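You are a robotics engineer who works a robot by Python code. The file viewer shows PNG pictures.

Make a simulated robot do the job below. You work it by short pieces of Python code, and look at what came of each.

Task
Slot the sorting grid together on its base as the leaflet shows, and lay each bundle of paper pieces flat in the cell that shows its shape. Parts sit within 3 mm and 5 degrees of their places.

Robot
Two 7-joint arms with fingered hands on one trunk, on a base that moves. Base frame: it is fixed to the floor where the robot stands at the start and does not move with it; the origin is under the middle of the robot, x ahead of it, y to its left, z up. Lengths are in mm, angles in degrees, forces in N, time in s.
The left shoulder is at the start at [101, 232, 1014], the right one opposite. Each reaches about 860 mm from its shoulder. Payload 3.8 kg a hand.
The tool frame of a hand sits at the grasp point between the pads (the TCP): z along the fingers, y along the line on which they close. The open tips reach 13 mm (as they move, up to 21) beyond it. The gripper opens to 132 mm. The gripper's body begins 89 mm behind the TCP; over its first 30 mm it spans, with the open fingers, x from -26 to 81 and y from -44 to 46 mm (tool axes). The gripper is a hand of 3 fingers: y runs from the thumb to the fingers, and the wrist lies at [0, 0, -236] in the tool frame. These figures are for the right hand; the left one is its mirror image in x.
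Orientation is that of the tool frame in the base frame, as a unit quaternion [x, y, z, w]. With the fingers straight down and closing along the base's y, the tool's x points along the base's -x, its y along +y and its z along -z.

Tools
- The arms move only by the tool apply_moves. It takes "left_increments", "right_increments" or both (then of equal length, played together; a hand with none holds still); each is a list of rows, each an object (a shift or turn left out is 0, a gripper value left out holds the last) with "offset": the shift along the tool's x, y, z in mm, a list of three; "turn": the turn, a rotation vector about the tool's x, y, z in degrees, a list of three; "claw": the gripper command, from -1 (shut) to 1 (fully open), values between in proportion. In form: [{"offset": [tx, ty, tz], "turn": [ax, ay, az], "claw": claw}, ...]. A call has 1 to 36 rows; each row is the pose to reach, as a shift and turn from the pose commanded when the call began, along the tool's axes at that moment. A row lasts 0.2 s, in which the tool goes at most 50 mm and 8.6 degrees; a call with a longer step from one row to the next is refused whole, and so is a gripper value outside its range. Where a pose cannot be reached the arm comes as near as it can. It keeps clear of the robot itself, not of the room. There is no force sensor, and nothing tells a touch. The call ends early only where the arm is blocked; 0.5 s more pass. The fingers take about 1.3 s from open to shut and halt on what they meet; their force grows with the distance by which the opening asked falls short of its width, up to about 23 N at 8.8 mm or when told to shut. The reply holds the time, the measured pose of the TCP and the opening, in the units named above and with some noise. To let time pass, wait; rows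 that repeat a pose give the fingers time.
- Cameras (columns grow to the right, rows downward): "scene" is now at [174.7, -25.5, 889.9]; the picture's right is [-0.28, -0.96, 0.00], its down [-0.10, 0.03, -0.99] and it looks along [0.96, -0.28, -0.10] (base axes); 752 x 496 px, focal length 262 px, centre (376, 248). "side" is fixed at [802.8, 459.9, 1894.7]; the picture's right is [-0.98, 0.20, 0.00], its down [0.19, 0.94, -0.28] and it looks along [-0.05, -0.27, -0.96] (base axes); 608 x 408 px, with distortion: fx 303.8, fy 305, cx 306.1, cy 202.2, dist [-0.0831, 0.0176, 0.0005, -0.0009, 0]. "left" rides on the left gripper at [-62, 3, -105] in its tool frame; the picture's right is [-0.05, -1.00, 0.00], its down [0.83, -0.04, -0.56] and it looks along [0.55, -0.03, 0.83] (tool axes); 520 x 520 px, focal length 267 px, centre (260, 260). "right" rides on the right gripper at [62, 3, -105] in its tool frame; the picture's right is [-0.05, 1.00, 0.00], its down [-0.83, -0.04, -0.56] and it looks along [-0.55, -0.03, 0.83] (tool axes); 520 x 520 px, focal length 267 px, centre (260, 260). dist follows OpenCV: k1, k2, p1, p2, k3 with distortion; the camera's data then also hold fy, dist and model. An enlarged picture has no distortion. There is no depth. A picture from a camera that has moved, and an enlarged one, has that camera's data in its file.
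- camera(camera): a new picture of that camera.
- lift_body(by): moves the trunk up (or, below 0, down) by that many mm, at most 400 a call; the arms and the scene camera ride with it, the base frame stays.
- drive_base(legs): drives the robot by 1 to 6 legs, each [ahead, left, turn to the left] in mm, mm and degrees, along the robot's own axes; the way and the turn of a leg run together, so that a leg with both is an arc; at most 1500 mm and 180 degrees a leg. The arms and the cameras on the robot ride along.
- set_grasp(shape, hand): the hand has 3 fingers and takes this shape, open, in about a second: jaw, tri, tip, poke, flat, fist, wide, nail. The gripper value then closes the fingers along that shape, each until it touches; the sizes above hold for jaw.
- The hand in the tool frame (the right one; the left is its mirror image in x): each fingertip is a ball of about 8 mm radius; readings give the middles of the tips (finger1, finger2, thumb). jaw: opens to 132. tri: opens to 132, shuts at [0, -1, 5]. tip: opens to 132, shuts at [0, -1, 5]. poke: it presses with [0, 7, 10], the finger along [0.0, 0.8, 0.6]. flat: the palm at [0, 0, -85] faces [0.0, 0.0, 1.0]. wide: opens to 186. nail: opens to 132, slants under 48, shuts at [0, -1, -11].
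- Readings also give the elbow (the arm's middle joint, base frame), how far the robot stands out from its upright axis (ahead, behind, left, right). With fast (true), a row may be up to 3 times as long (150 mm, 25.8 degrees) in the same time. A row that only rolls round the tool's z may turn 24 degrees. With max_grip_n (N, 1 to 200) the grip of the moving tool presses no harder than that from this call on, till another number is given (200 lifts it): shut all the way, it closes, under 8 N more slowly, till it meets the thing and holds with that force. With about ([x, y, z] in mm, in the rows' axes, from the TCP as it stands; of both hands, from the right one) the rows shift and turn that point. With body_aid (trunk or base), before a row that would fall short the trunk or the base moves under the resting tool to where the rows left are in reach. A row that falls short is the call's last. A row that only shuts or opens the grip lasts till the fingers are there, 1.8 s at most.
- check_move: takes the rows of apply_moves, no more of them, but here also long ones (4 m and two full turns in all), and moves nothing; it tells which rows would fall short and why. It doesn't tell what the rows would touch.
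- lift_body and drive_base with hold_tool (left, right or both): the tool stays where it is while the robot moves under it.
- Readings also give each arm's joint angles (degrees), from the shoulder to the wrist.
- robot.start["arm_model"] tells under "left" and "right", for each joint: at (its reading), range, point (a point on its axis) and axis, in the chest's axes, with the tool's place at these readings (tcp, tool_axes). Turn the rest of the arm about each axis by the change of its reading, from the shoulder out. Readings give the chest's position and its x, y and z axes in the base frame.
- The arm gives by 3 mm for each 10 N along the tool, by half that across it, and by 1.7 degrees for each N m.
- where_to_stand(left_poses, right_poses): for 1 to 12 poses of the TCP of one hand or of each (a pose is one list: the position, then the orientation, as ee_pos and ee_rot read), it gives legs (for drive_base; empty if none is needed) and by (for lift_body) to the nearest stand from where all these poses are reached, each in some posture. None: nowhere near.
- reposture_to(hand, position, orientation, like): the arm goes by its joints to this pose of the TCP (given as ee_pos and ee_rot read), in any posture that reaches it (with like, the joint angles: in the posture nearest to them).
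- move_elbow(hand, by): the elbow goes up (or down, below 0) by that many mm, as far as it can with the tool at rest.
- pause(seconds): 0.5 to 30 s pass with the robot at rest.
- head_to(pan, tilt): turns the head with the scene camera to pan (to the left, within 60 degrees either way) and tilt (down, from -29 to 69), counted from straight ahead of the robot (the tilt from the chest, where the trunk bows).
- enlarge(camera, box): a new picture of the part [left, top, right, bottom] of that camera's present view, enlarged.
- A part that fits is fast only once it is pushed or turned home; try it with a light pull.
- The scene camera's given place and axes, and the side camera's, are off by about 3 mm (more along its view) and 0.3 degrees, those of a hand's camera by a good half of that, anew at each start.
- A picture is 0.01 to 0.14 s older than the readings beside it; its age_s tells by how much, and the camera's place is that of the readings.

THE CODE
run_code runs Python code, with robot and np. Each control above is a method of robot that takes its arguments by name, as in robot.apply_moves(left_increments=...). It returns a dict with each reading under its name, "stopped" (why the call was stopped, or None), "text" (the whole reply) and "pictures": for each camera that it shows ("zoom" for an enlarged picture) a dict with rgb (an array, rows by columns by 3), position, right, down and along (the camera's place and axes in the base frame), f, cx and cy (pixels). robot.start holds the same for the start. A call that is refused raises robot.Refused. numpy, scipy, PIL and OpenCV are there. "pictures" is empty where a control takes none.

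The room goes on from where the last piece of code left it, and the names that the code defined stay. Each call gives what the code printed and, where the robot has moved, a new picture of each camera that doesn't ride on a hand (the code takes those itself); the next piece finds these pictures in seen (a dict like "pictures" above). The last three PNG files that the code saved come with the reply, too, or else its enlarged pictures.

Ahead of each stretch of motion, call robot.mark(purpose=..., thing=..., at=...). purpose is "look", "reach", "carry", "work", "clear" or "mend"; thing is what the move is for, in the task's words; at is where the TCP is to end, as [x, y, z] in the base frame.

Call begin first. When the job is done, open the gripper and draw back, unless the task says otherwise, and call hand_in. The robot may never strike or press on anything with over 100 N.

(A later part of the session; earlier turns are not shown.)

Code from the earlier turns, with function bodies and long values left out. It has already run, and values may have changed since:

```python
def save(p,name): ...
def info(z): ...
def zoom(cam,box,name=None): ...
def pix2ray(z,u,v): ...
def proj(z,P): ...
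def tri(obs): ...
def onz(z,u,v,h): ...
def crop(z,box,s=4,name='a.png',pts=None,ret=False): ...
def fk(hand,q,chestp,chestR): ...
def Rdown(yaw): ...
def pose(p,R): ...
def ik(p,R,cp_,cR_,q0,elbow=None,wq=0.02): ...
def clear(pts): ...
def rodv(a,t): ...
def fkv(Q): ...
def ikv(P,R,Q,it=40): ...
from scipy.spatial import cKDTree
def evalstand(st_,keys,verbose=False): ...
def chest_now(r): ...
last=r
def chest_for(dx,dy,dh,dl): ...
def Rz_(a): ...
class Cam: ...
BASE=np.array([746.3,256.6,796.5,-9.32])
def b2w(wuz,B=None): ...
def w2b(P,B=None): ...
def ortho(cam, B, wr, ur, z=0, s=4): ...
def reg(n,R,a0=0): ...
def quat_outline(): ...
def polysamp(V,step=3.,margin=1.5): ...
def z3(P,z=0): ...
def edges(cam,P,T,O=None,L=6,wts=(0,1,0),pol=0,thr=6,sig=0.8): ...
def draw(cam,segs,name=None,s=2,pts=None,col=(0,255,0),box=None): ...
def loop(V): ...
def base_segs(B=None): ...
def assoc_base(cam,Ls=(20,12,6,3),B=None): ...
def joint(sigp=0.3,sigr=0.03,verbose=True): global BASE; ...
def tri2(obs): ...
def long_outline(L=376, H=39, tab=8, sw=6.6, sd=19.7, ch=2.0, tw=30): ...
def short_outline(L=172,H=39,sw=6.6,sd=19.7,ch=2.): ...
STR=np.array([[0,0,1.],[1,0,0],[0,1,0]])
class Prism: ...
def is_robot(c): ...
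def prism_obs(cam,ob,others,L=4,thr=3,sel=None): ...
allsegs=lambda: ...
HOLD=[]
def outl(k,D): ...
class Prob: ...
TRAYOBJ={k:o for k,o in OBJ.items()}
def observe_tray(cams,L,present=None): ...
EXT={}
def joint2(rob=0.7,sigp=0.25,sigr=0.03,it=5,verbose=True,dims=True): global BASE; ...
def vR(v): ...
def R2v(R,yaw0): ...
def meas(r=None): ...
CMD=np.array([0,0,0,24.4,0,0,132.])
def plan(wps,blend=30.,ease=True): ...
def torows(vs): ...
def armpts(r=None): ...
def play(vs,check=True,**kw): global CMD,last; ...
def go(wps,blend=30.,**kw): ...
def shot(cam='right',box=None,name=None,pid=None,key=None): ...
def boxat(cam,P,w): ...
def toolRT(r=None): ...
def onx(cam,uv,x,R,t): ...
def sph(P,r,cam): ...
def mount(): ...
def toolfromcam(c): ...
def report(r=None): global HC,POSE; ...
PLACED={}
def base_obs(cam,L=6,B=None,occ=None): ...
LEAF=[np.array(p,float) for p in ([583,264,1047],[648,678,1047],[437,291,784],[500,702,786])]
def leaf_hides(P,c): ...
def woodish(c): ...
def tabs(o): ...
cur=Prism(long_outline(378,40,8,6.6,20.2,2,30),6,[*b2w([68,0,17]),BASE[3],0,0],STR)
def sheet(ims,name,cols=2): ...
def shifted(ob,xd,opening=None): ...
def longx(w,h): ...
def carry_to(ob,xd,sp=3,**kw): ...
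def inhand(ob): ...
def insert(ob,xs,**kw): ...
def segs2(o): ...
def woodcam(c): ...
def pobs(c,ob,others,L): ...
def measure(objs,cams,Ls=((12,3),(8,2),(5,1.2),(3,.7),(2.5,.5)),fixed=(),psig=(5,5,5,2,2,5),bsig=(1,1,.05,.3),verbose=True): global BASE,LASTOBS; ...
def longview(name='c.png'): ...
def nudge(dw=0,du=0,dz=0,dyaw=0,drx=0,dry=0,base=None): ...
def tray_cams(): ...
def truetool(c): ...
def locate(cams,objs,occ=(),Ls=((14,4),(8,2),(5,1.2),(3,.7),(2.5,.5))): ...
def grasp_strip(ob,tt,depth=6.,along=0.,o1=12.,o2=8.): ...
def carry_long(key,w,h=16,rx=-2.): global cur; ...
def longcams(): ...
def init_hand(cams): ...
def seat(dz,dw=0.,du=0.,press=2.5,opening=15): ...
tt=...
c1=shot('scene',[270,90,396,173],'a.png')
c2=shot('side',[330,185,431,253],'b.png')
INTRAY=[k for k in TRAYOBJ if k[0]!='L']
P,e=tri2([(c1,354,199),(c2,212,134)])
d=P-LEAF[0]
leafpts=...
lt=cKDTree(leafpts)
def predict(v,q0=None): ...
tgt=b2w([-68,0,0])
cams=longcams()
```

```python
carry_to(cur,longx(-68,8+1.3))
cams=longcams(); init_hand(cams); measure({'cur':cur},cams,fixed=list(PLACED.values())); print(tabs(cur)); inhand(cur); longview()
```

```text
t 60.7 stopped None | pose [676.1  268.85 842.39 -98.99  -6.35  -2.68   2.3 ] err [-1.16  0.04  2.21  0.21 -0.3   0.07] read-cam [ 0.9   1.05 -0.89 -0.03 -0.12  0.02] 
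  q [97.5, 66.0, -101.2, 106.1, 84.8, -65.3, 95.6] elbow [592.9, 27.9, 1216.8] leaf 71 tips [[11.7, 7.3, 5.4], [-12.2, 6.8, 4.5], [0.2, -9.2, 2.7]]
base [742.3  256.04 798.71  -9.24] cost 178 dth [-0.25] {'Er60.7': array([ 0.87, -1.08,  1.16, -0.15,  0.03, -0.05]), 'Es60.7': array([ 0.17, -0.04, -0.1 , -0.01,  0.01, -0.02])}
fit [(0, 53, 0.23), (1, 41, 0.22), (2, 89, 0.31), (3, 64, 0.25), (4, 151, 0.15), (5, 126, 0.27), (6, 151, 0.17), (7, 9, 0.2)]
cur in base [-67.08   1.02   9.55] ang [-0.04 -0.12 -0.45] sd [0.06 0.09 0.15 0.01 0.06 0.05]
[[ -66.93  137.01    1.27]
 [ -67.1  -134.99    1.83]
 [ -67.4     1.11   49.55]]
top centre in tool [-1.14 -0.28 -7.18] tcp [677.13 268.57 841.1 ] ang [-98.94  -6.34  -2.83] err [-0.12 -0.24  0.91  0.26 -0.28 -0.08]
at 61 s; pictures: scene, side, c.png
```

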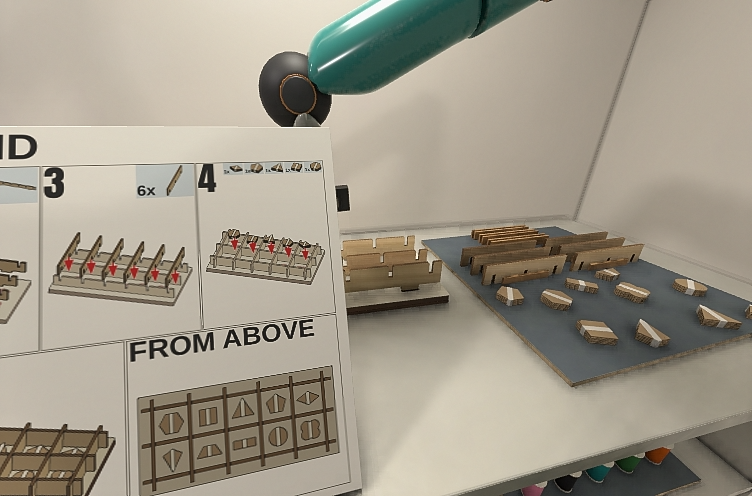

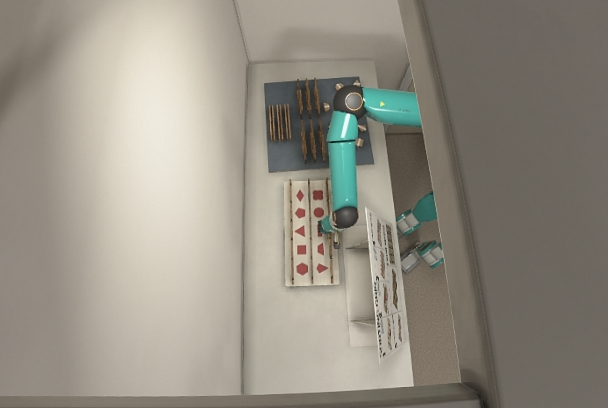

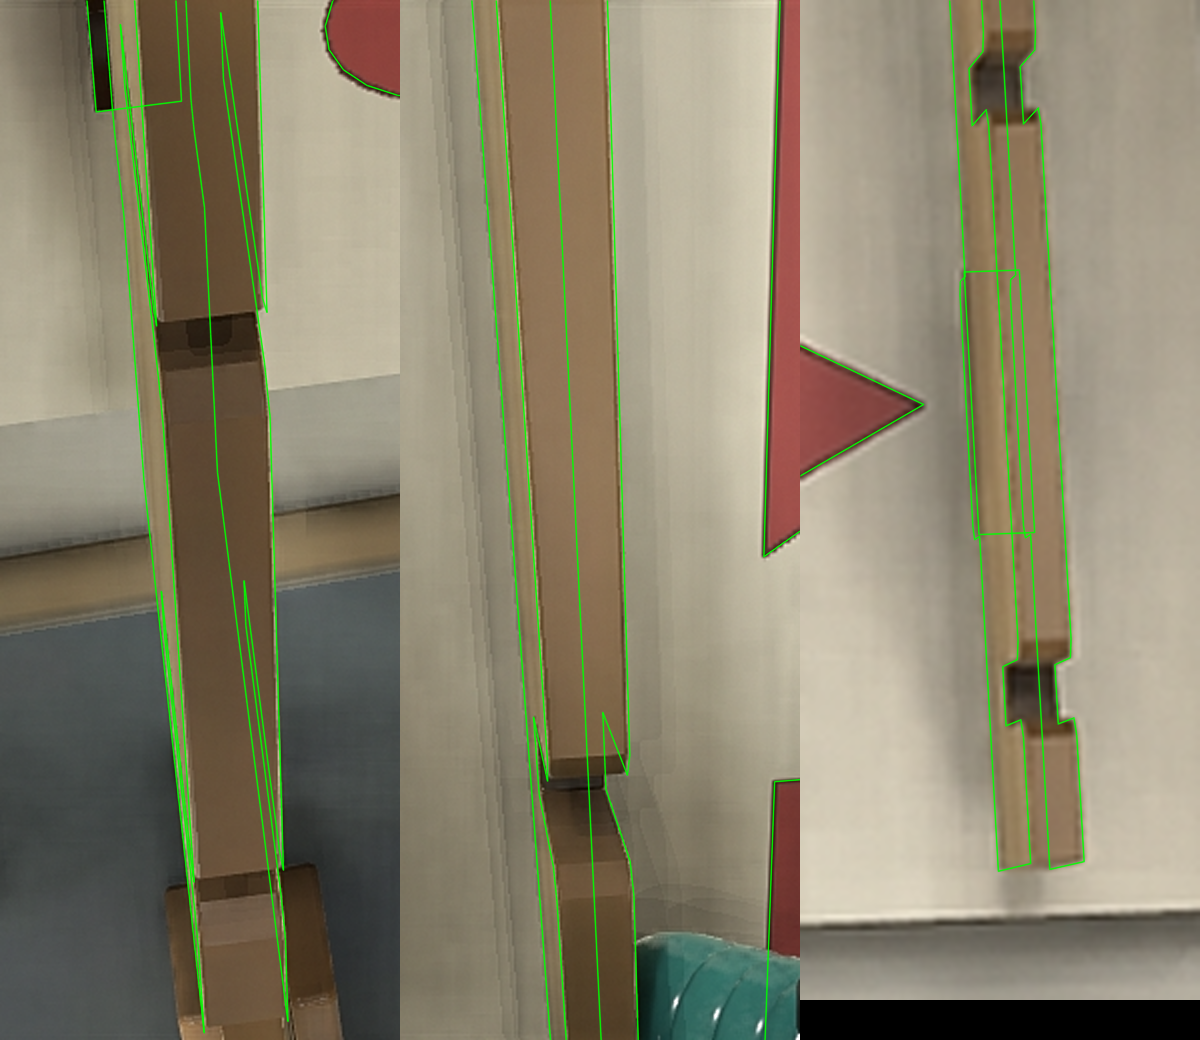

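```python
play([nudge(-0.85,-0.9,-0.2),nudge(-0.85,-0.9,-0.8),nudge(-0.85,-0.9,-1.8),nudge(-0.85,-0.9,-2.9),nudge(-0.85,-0.9,-3.9)])
cur.x=longx(-68,5.8)
cams=longcams(); init_hand(cams); measure({'cur':cur},cams,fixed=list(PLACED.values())); print(tabs(cur)); inhand(cur); draw(cams[4],cur.segs()+base_segs(),'b.png',s=1.5);
```

```text
t 62.0 stopped None | pose [674.99 267.53 838.11 -98.95  -6.17  -2.72   2.3 ] err [-1.28 -0.53  1.83  0.25 -0.11  0.03] read-cam [ 0.81  1.87 -0.51 -0.07 -0.31  0.06] 
  q [97.1, 65.9, -101.3, 106.2, 84.4, -65.0, 95.9] elbow [593.2, 24.1, 1214.0] leaf 68 tips [[11.7, 7.3, 5.4], [-12.2, 6.8, 4.5], [0.2, -9.2, 2.7]]
base [742.29 256.04 798.7   -9.26] cost 164 dth [-0.24] {'Er62.0': array([ 0.36, -1.03,  0.17, -0.11,  0.15,  0.05]), 'Es62.0': array([ 0.14, -0.03,  0.08, -0.01,  0.  , -0.03])}
fit [(0, 53, 0.27), (1, 38, 0.3), (2, 85, 0.28), (3, 62, 0.29), (4, 143, 0.13), (5, 117, 0.19), (6, 137, 0.16), (7, 9, 0.31)]
cur in base [-68.27   0.14   5.84] ang [-0.04 -0.07 -0.41] sd [0.06 0.09 0.15 0.01 0.06 0.05]
[[ -68.11  136.13   -2.31]
 [ -68.3  -135.87   -2.  ]
 [ -68.56    0.19   45.84]]
top centre in tool [-1.16 -0.29 -6.98] tcp [675.82 267.89 837.58] ang [-98.92  -6.31  -2.85] err [-0.45 -0.16  1.29  0.28 -0.25 -0.1 ]
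at 62 s; pictures: scene, side, b.png
```

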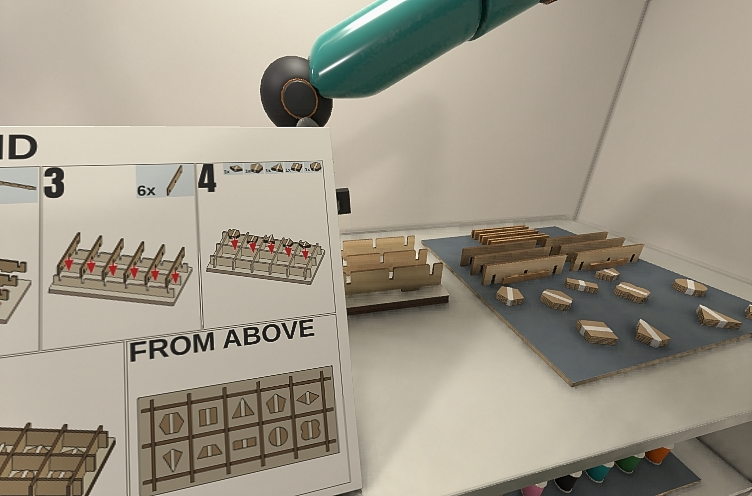

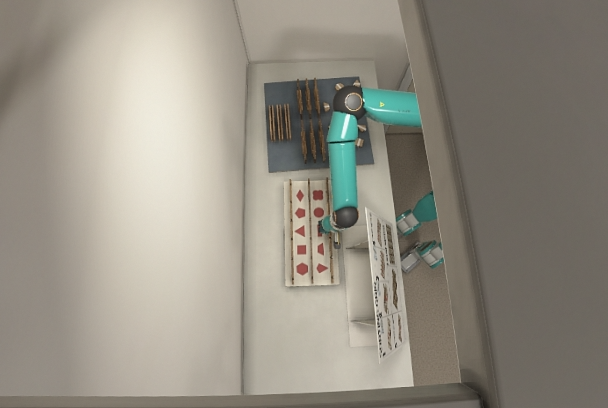

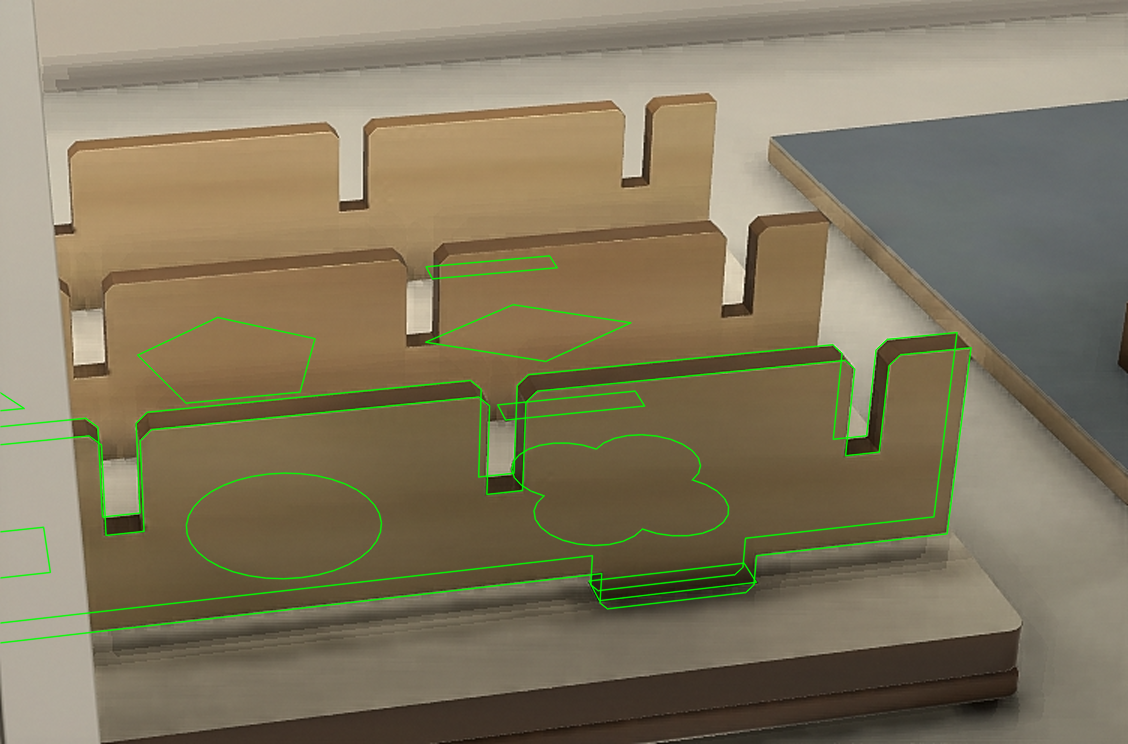

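```python
robot.mark(purpose='work',thing='third long strip, pressed home',at=[676,268,832])
seat(5.85,0.3)
cur.x=longx(-68,0); cams=longcams(); init_hand(cams); measure({'cur':cur},cams,fixed=list(PLACED.values()),verbose=False); print(tabs(cur),cur.x[3:]); PLACED['Lnear']=cur
def hover_short(key,first,name):
    global cams,tt
    ob=TRAYOBJ[key]; R,t=ob.RT(); top=R@[34,40,0]+t; ERR=np.array([0.2,-0.8,2.0,0.0,0,0,0])
    g=np.r_[top+[0,0,17],ob.x[3]-90,-4.5,0,12.]-ERR
    robot.mark(purpose='reach',thing=name,at=[float(top[0]),float(top[1]),822])
    hi=g.copy(); hi[2]=880
    go([(first,20,22),(hi,47,22),(g,14)])
    cams=tray_cams()+[shot('right',[260,0,520,260])]; tt=locate(cams,[TRAYOBJ[k] for k in INTRAY],HOLD)
    draw(HC if setattr(HC,'extra',EXT[HC.pid]) is None else HC,sum([segs2(TRAYOBJ[k]) for k in INTRAY],[]),'a.png',s=1.5)
if abs(w2b(cur.x[:3])[2])<0.7:
    hover_short('Sl2',nudge(0,0,50),'first short strip')
```

```text
t 64.3 stopped None | pose [675.98 267.86 831.69 -98.96  -6.27  -2.69  15.6 ] err [-0.59 -0.15  1.95  0.24 -0.22  0.06] read-cam [ 0.32 -0.06 -0.29 -0.06 -0.2   0.02] 
  q [96.4, 65.6, -101.4, 105.8, 83.8, -64.5, 96.0] elbow [595.6, 25.1, 1210.1] leaf 67 tips [[12.2, 15.0, 5.0], [-11.6, 15.1, 4.7], [0.1, -17.3, 4.0]]
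[[ -67.65  135.6    -8.24]
 [ -67.82 -136.4    -8.14]
 [ -67.65   -0.38   39.81]] [-9.29 -0.02  0.11]
t 67.4 stopped None | pose [700.15 -61.51 845.81 -96.54  -4.47  -0.16  13.2 ] err [-0.34  1.52  2.41 -0.25  0.03 -0.16] read-cam [ 0.05 -0.29  0.39 -0.03 -0.    0.01] 
  q [83.8, 106.8, -105.5, 100.2, 99.6, -50.4, 38.1] elbow [454.7, -157.2, 1250.8] leaf 342 tips [[11.6, 14.6, 5.1], [-11.6, 15.1, 4.7], [0.1, -16.0, 3.5]]
located 679 pts; tcp [701.32 -63.32 845.53 -96.46  -4.31  -0.18] err [ 0.83 -0.29  2.13 -0.17  0.19 -0.18] vs reading [ 1.12 -1.52 -0.67] sd [0.12 0.14 0.06]
at 67 s; pictures: scene, side, a.png
```

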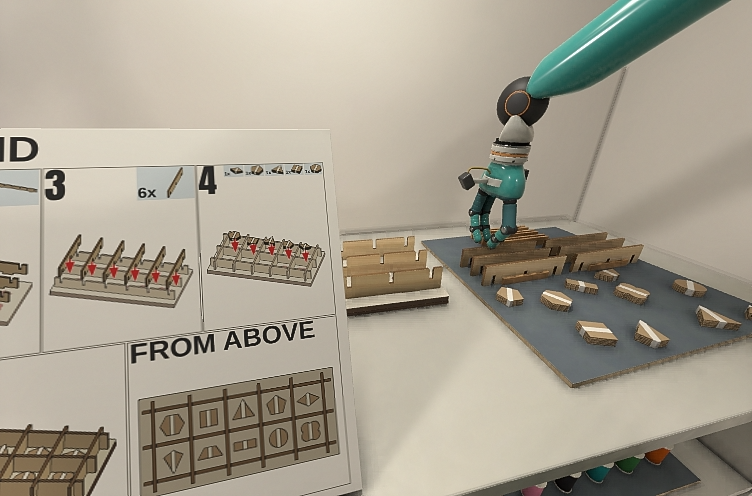

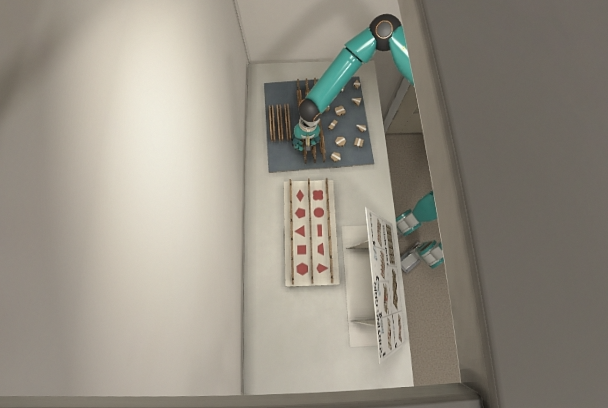

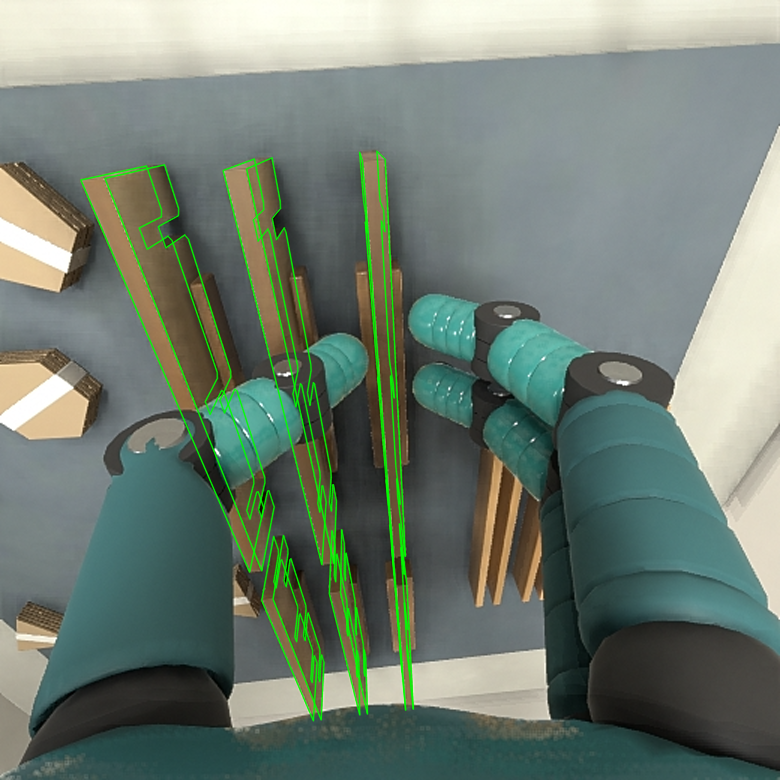

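```python
def shortx(u,h): return np.r_[b2w([0,u,h]),BASE[3]+90,0,0]
def pick_short(key):
    global cams,tt
    grasp_strip(TRAYOBJ[key],tt,depth=6,along=34,o2=12)
    INTRAY.remove(key)
def carry_short(key,u,name,h=45,rx=-1.2):
    global cur
    G0=CMD.copy(); ob=TRAYOBJ[key]
    cur=Prism(short_outline(174,40,6.6,20.2,2),6,ob.x,STR); cur.x[4:]=0; cur.zmin=BASE[2]-0.5
    xd=shortx(u,h); hv=shifted(cur,xd); hv[4]+=rx; hv[2]+=1
    robot.mark(purpose='carry',thing=name,at=[float(hv[0]),float(hv[1]),832])
    up=G0+[0,0,18,0,0,0,0]; up2=G0+[0,0,70,0,0,0,0]; hv2=hv.copy(); hv2[2]=up2[2]
    r=go([(up,12,5),(up2,30,14),(hv2,47,12),(hv,10)]); cur.x=xd; return r
def shortcams():
    u=w2b(cur.x[:3])[1]
    cs=[shot('right',[130,0,390,260]),shot('right',[0,0,260,260]),shot('right',[260,0,520,260]),shot('right',[170,255,350,435]),shot('right',[220,340,307,427]),shot('side',boxat('side',b2w([0,u,40]),101))]
    if u<-20: cs.append(shot('scene',[338,205,478,297]))
    init_hand(cs); return cs
def ends(o):
    R,t=o.RT(); return w2b(np.array([[68,0,0],[-68,0,0],[0,40,0]])@R.T+t)
def meas_short(first=False,view=True):
    global cams
    cams=shortcams()
    measure({'cur':cur},cams,fixed=list(PLACED.values()),psig=(3,3,2,2,1.5,3),Ls=(((20,5),) if first else ())+((12,3),(8,2),(5,1.2),(3,.7),(2.5,.5))); print(ends(cur)); inhand(cur)
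    if view:
        sg=segs2(cur)+base_segs()
        sheet([draw(cams[i],sg,s=1.3) for i in (0,3)]+[draw(cams[i],cur.segs(),s=1.1 if i==5 else 0.9) for i in range(5,len(cams))],'a.png')
pick_short('Sl2')
if last['right_grip_width']<9:
    carry_short('Sl2',-170,'first short strip'); meas_short(True)
```

```text
t 69.6 stopped None | pose [700.36 -64.01 823.17 -96.01  -4.44  -0.21   2.7 ] err [ 0.49 -0.48  2.89  0.11  0.06 -0.21] read-cam [ 0.24  0.91 -0.27  0.17 -0.12 -0.04] 
  q [81.3, 104.4, -106.5, 98.8, 99.4, -46.7, 37.9] elbow [464.6, -150.0, 1241.9] leaf 341 tips [[11.5, 7.4, 4.6], [-12.0, 7.6, 5.1], [0.2, -9.7, 3.2]]
t 73.1 stopped None | pose [680.51  92.83 879.42  -8.92  -5.82  -0.03   2.6 ] err [-0.41 -0.34  3.    0.17 -0.12 -0.03] read-cam [-0.21  1.07 -0.22  0.07 -0.05 -0.09] 
  q [91.4, 98.7, -100.3, 111.1, 99.4, -57.3, -29.3] elbow [494.3, -123.1, 1249.5] leaf 228 tips [[11.5, 7.4, 4.6], [-12.0, 7.6, 5.1], [0.2, -9.7, 3.2]]
base [742.11 255.98 798.7   -9.28] cost 77 dth [-0.19] {'Er73.1': array([-0.02, -0.42, -0.37, -0.06,  0.06, -0.02]), 'Es73.1': array([ 0.12,  0.01,  0.09, -0.03,  0.03, -0.01])}
fit [(0, 31, 0.15), (1, 19, 0.11), (3, 72, 0.09), (4, 34, 0.18), (5, 132, 0.12), (6, 111, 0.13)]
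cur in base [  -0.97 -170.51   47.74] ang [91.02  0.11 -1.68] sd [0.1  0.08 0.16 0.04 0.08 0.07]
[[ -68.96 -171.72   47.87]
 [  67.02 -169.3    47.61]
 [  -0.87 -171.68   87.72]]
top centre in tool [-34.06  -0.39  -6.86] tcp [680.1   93.01 879.57] ang [-8.87 -5.86 -0.1 ] err [-0.82 -0.16  3.15  0.22 -0.16 -0.1 ]
at 73 s; pictures: scene, side, a.png
```

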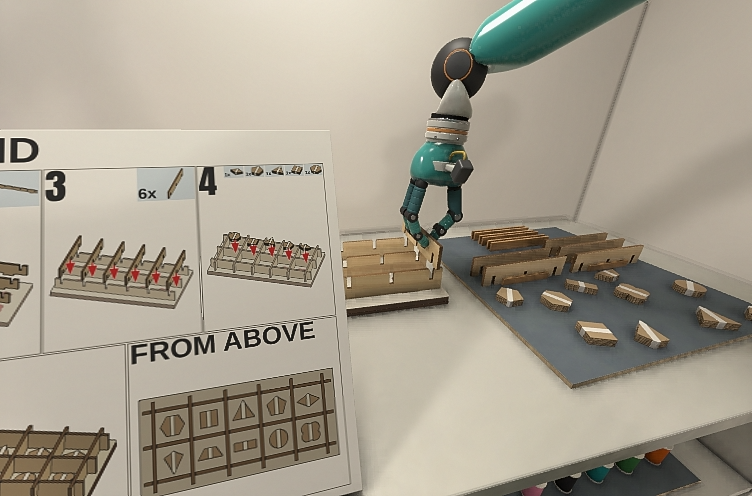

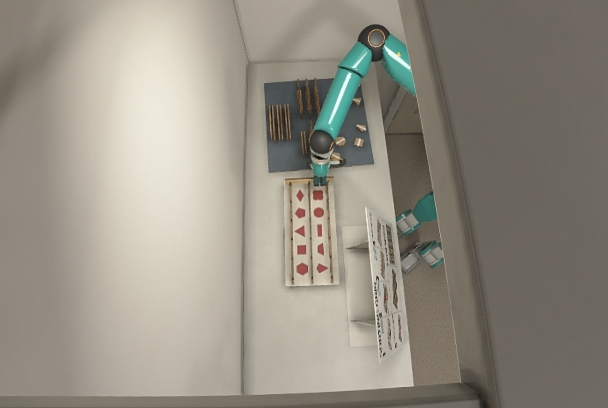

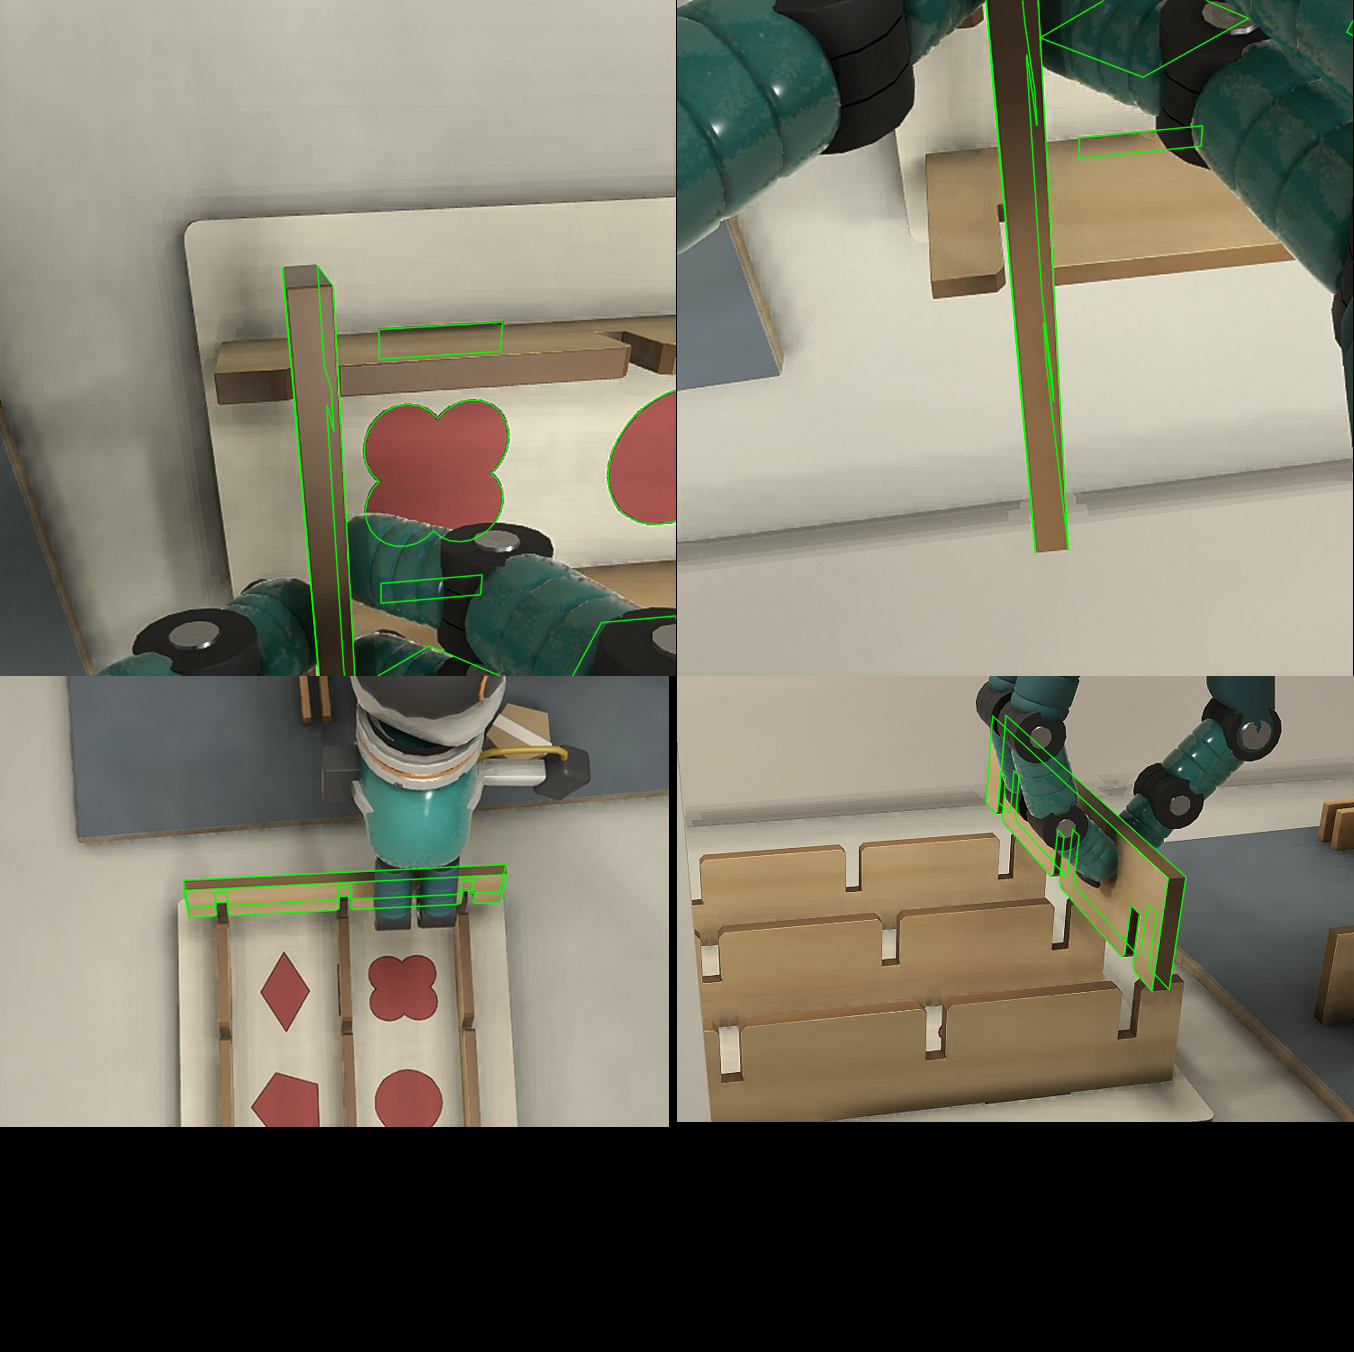

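```python
insert(cur,[shortx(-170,h) for h in (45,42,38,33,28,24,21.5,19.5,17.5,15.5,14)])
meas_short()
```

```text
t 75.7 stopped None | pose [681.93  95.02 845.3   -9.93  -3.86  -0.19   2.6 ] err [-0.22  0.04  2.71  0.17  0.17 -0.05] read-cam [-0.43  0.88 -1.5  -0.06  0.04 -0.05] 
  q [90.1, 94.0, -104.2, 108.9, 96.0, -53.8, -25.5] elbow [512.1, -110.1, 1240.3] leaf 211 tips [[11.5, 7.4, 4.6], [-12.0, 7.6, 5.1], [0.2, -9.7, 3.2]]
base [742.16 255.98 798.7   -9.3 ] cost 133 dth [-0.09] {'Er75.7': array([-0.14, -0.73,  1.4 , -0.02,  0.  ,  0.07]), 'Es75.7': array([ 0.16,  0.05, -0.06, -0.01,  0.01,  0.  ])}
fit [(0, 34, 0.49), (1, 23, 0.7), (3, 79, 0.49), (4, 40, 0.16), (5, 117, 0.2), (6, 66, 0.2)]
cur in base [   0.69 -170.02   11.96] ang [90.03  0.25  0.24] sd [0.12 0.08 0.18 0.05 0.11 0.07]
[[ -67.31 -170.05   12.26]
 [  68.69 -169.99   11.66]
 [   0.86 -169.85   51.96]]
top centre in tool [-34.11  -0.37  -6.84] tcp [682.12  94.96 843.74] ang [-9.99 -3.9  -0.2 ] err [-0.02 -0.01  1.15  0.11  0.12 -0.07]
at 76 s; pictures: scene, side, a.png
```

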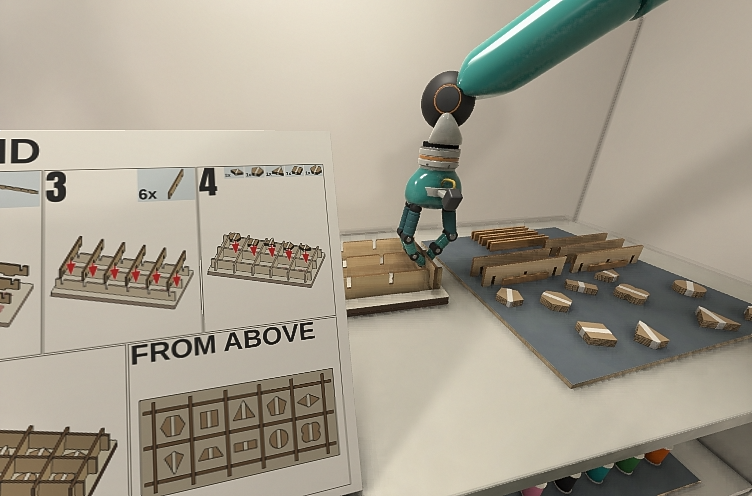

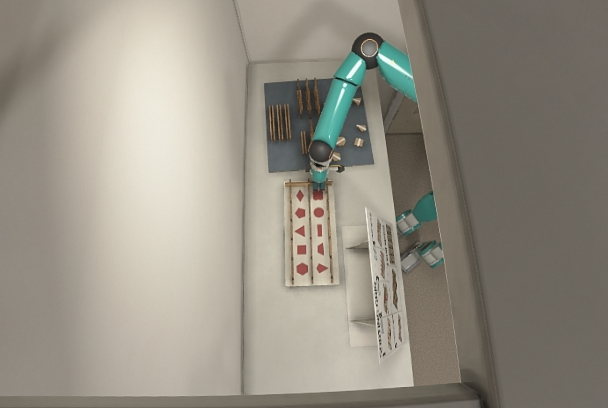

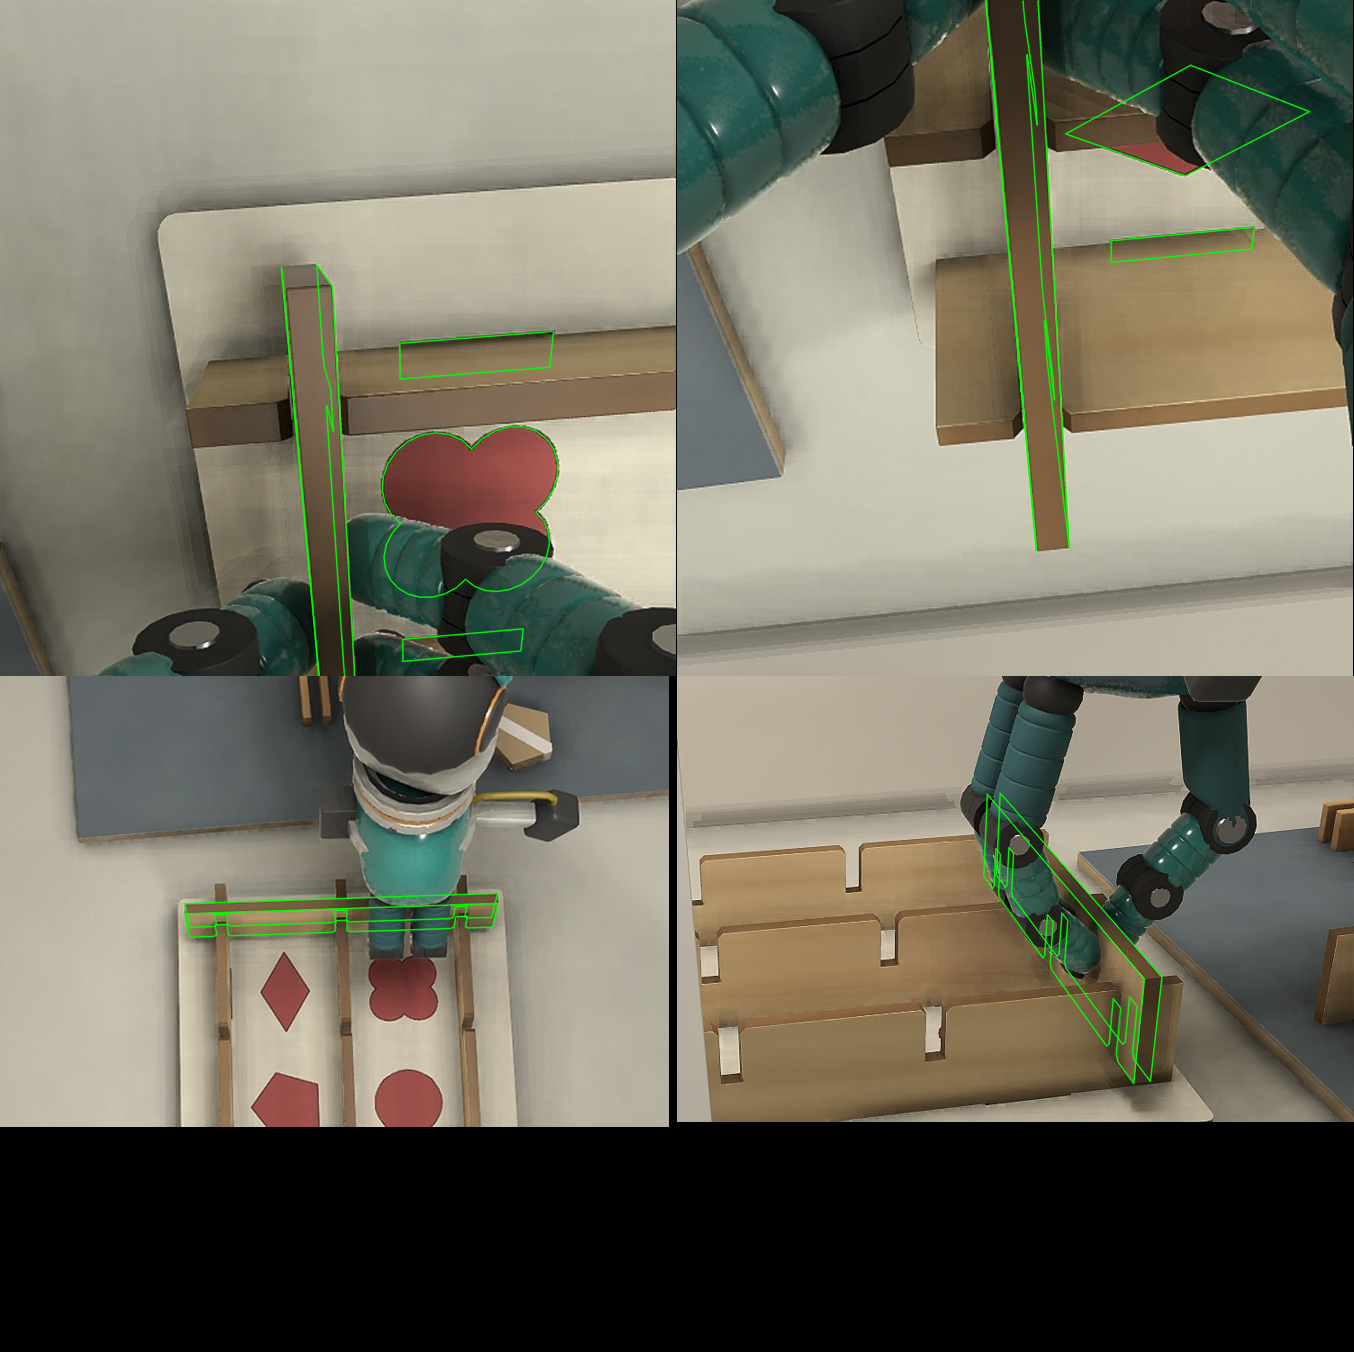

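```python
def seat_short(name,key):
    p=w2b(cur.x[:3]); u=min((-170,-102,-34,34,102,170),key=lambda a:abs(a-p[1]))
    robot.mark(purpose='work',thing=name+', pressed home',at=[float(CMD[0]),float(CMD[1]),832])
    dz=p[2]; dw=-p[0]*0.8; du=(u-p[1])*0.6
    vs=[nudge(dw*f,du*f,-dz*f) for f in (.25,.55,.85)]+[nudge(dw,du,-dz-d) for d in (0.8,2.5,2.5,0.7)]; f=vs[-1].copy(); f[6]=15
    play(vs+[f]); cur.x=shortx(u,0); meas_short(); PLACED[key]=cur
    return np.abs(ends(cur)[:2,2]).max()<1.0
if seat_short('first short strip','S-170'):
    import shutil; shutil.copy('a.png','b.png')
    hover_short('Sl1',nudge(0,0,48),'second short strip')
```

```text
t 78.2 stopped None | pose [682.1   94.72 832.27  -9.93  -3.83  -0.07  15.8 ] err [ 0.5  -0.36  2.34  0.16  0.19  0.07] read-cam [-0.8   1.08 -1.37 -0.05  0.02 -0.17] 
  q [88.6, 92.9, -104.4, 108.3, 95.0, -52.2, -24.9] elbow [517.2, -109.4, 1230.9] leaf 209 tips [[12.8, 14.9, 4.6], [-11.8, 14.5, 5.0], [-0.8, -16.0, 4.3]]
base [742.15 255.99 798.7   -9.29] cost 111 dth [-0.15] {'Er78.2': array([ 0.3 , -1.71,  0.47, -0.19,  0.02,  0.06]), 'Es78.2': array([ 0.12,  0.02, -0.05, -0.01,  0.01, -0.  ])}
fit [(0, 30, 0.4), (1, 16, 0.58), (2, 5, 0.27), (3, 59, 0.32), (4, 32, 0.28), (5, 117, 0.14), (6, 75, 0.2)]
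cur in base [  -0.11 -169.96   -0.17] ang [89.94  0.06 -0.07] sd [0.11 0.11 0.18 0.05 0.11 0.13]
[[ -68.11 -169.89   -0.1 ]
 [  67.89 -170.03   -0.25]
 [  -0.06 -170.01   39.83]]
top centre in tool [-34.    -0.73  -7.3 ] tcp [681.39  95.32 831.15] ang [-9.97 -3.88 -0.25] err [-0.21  0.24  1.22  0.12  0.15 -0.12]
t 81.8 stopped None | pose [661.4  -59.78 846.01 -96.08  -4.35   0.02  12.5 ] err [-3.21 -0.61  2.33  0.17  0.15  0.02] read-cam [ 1.7   0.98  0.39 -0.01 -0.11 -0.02] 
  q [85.9, 112.6, -108.0, 109.3, 94.9, -49.3, 42.3] elbow [431.1, -165.4, 1257.3] leaf 332 tips [[11.7, 13.7, 5.5], [-11.8, 14.5, 5.0], [-0.7, -14.9, 4.1]]
located 555 pts; tcp [663.77 -60.4  845.06 -96.04  -4.25   0.02] err [-0.84 -1.22  1.37  0.21  0.25  0.02] vs reading [ 0.67 -1.6  -1.34] sd [0.14 0.19 0.08]
at 82 s; pictures: scene, side, b.png, a.png
```

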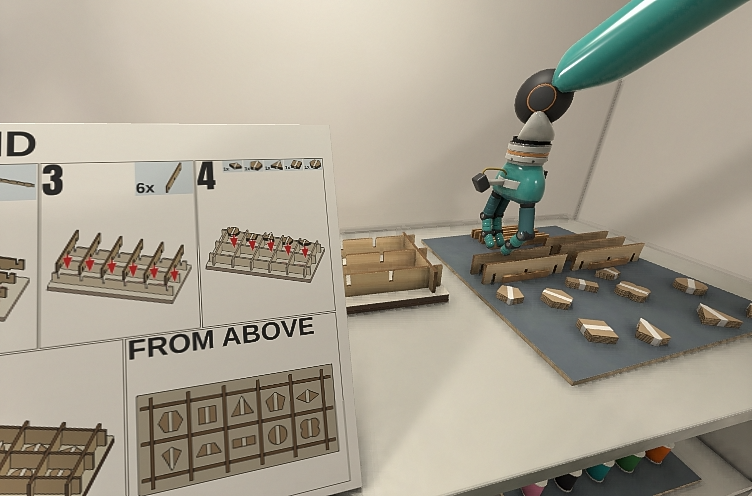

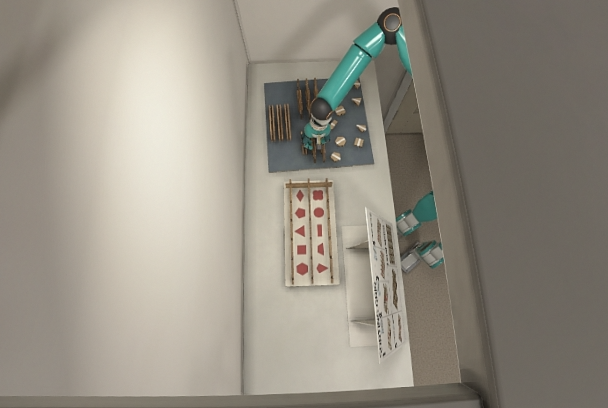

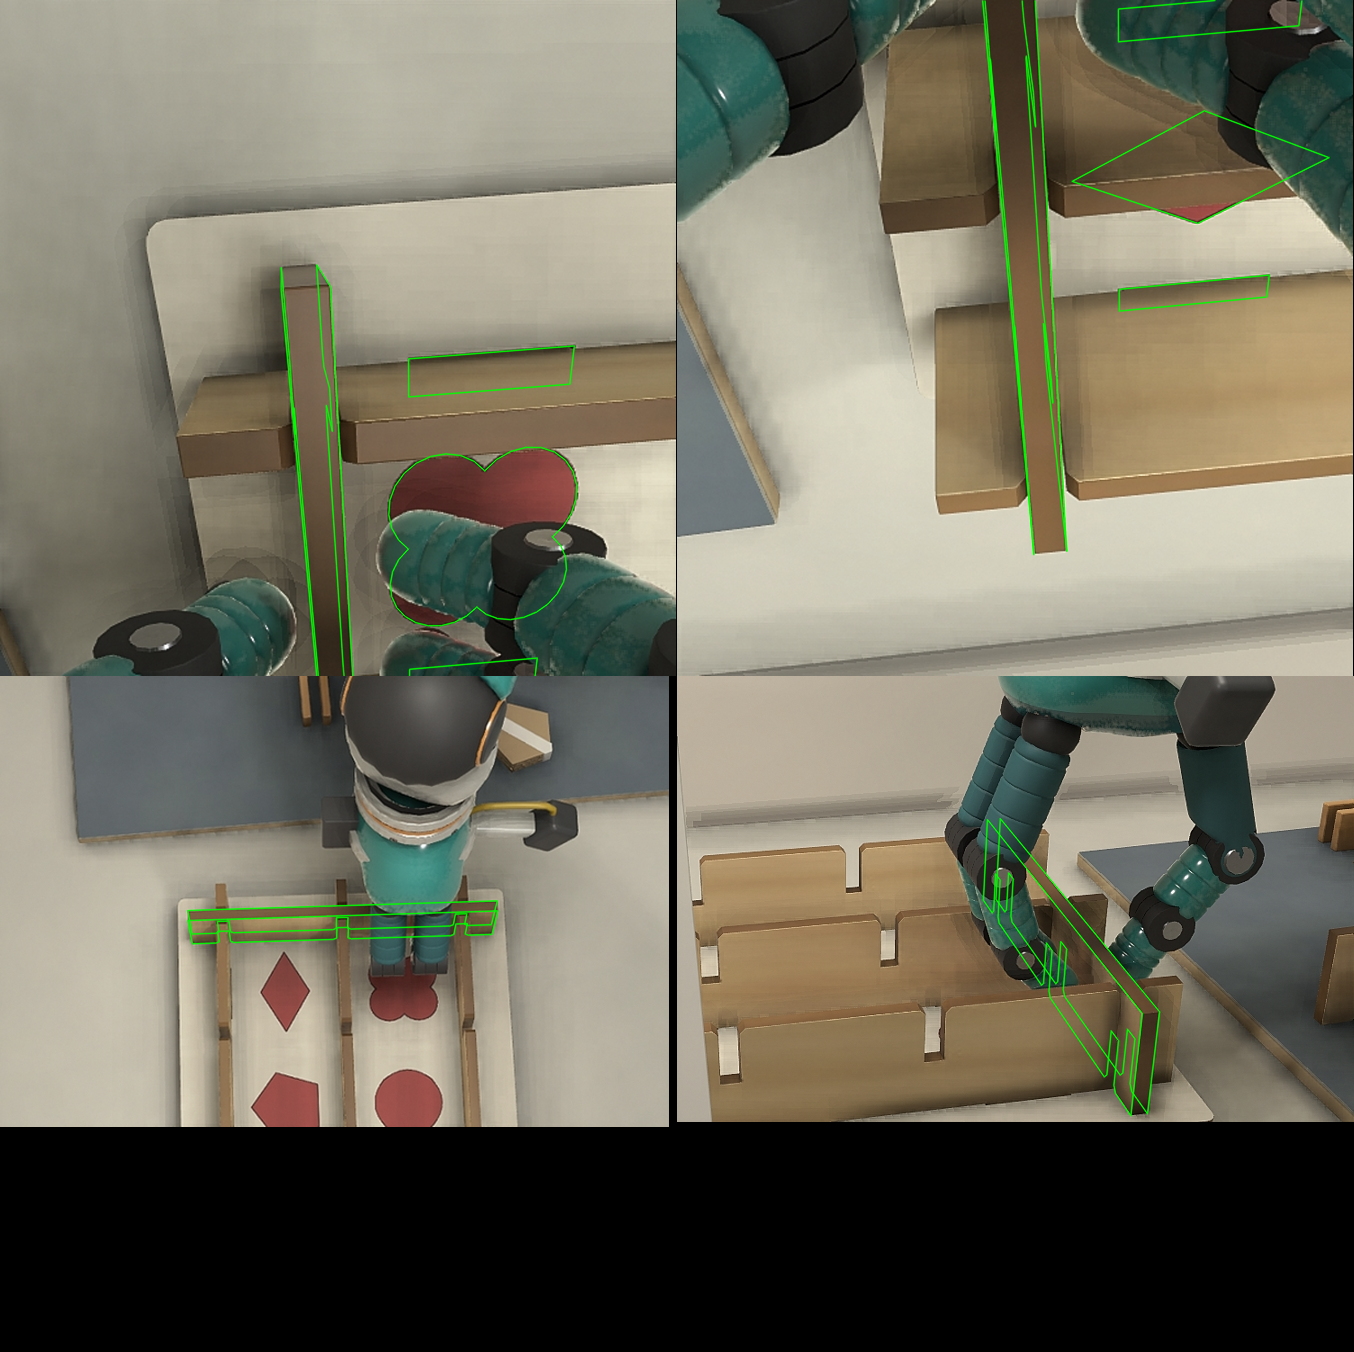

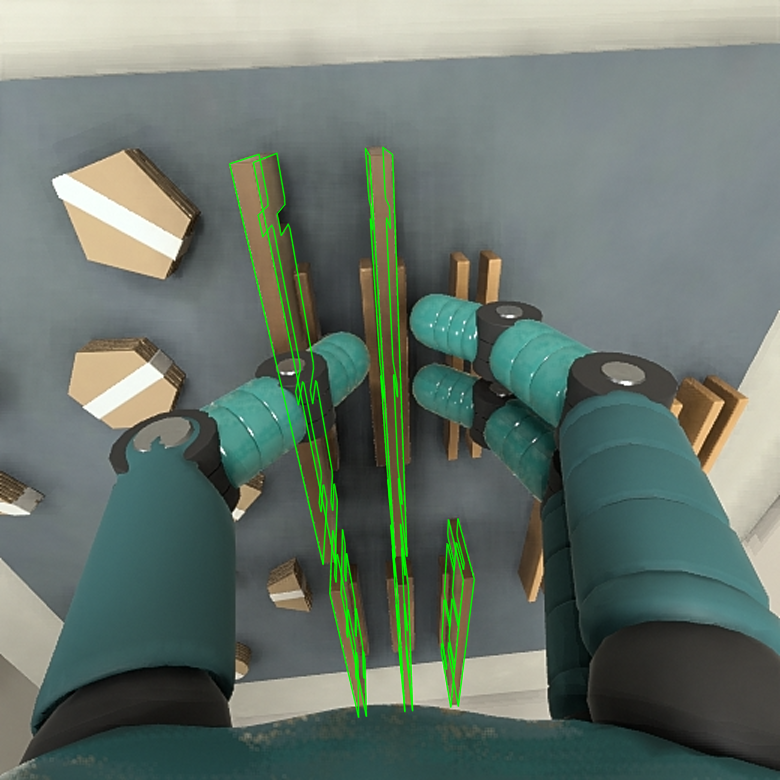

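```python
BCAMS=[]
def keep_bundle_views():
    cs=[shot('right',[0,40,200,240]),shot('right',[0,200,200,400]),shot('right',[60,320,260,520])]; BCAMS.extend(cs)
keep_bundle_views()
pick_short('Sl1')
if last['right_grip_width']<9:
    carry_short('Sl1',-102,'second short strip',h=43.5,rx=0.3); meas_short(True)
```

```text
t 84.1 stopped None | pose [664.78 -59.84 824.31 -96.62  -4.52  -0.06   1.4 ] err [-0.87 -1.08  3.   -0.17 -0.02 -0.06] read-cam [ 1.22  1.74 -1.71  0.05  0.05  0.07] 
  q [83.6, 109.6, -109.3, 107.6, 94.1, -45.6, 43.9] elbow [443.3, -161.8, 1249.4] leaf 330 tips [[12.2, 9.2, 4.9], [-12.1, 9.3, 5.0], [-0.6, -7.7, 4.2]]
t 87.8 stopped None | pose [691.05 162.16 877.96  -9.55  -4.22   0.05   1.3 ] err [ 0.11  0.32  2.16 -0.05 -0.02  0.05] read-cam [-2.05  1.44  0.64  0.02 -0.05 -0.15] 
  q [97.9, 88.3, -102.4, 109.0, 98.1, -59.7, -18.6] elbow [540.8, -77.7, 1237.7] leaf 174 tips [[12.2, 9.2, 4.9], [-12.1, 9.3, 5.0], [-0.6, -7.7, 4.2]]
base [742.2  256.02 798.7   -9.29] cost 105 dth [-0.27] {'Er87.8': array([-0.59, -0.49, -0.35, -0.04,  0.12, -0.01]), 'Es87.8': array([ 0.17,  0.  , -0.1 , -0.  ,  0.02, -0.  ])}
fit [(0, 32, 0.09), (1, 21, 0.08), (2, 10, 0.11), (3, 87, 0.13), (4, 43, 0.13), (5, 129, 0.14), (6, 106, 0.1)]
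cur in base [  -1.48 -101.53   45.82] ang [90.32  0.23  2.9 ] sd [0.1  0.07 0.18 0.03 0.09 0.05]
[[ -69.47 -101.91   46.1 ]
 [  66.52 -101.16   45.55]
 [  -1.33  -99.51   85.77]]
top centre in tool [-34.54   2.29  -6.31] tcp [690.46 161.93 878.01] ang [-9.48 -4.31 -0.  ] err [-0.48  0.09  2.2   0.02 -0.11 -0.  ]
at 88 s; pictures: scene, side, a.png
```

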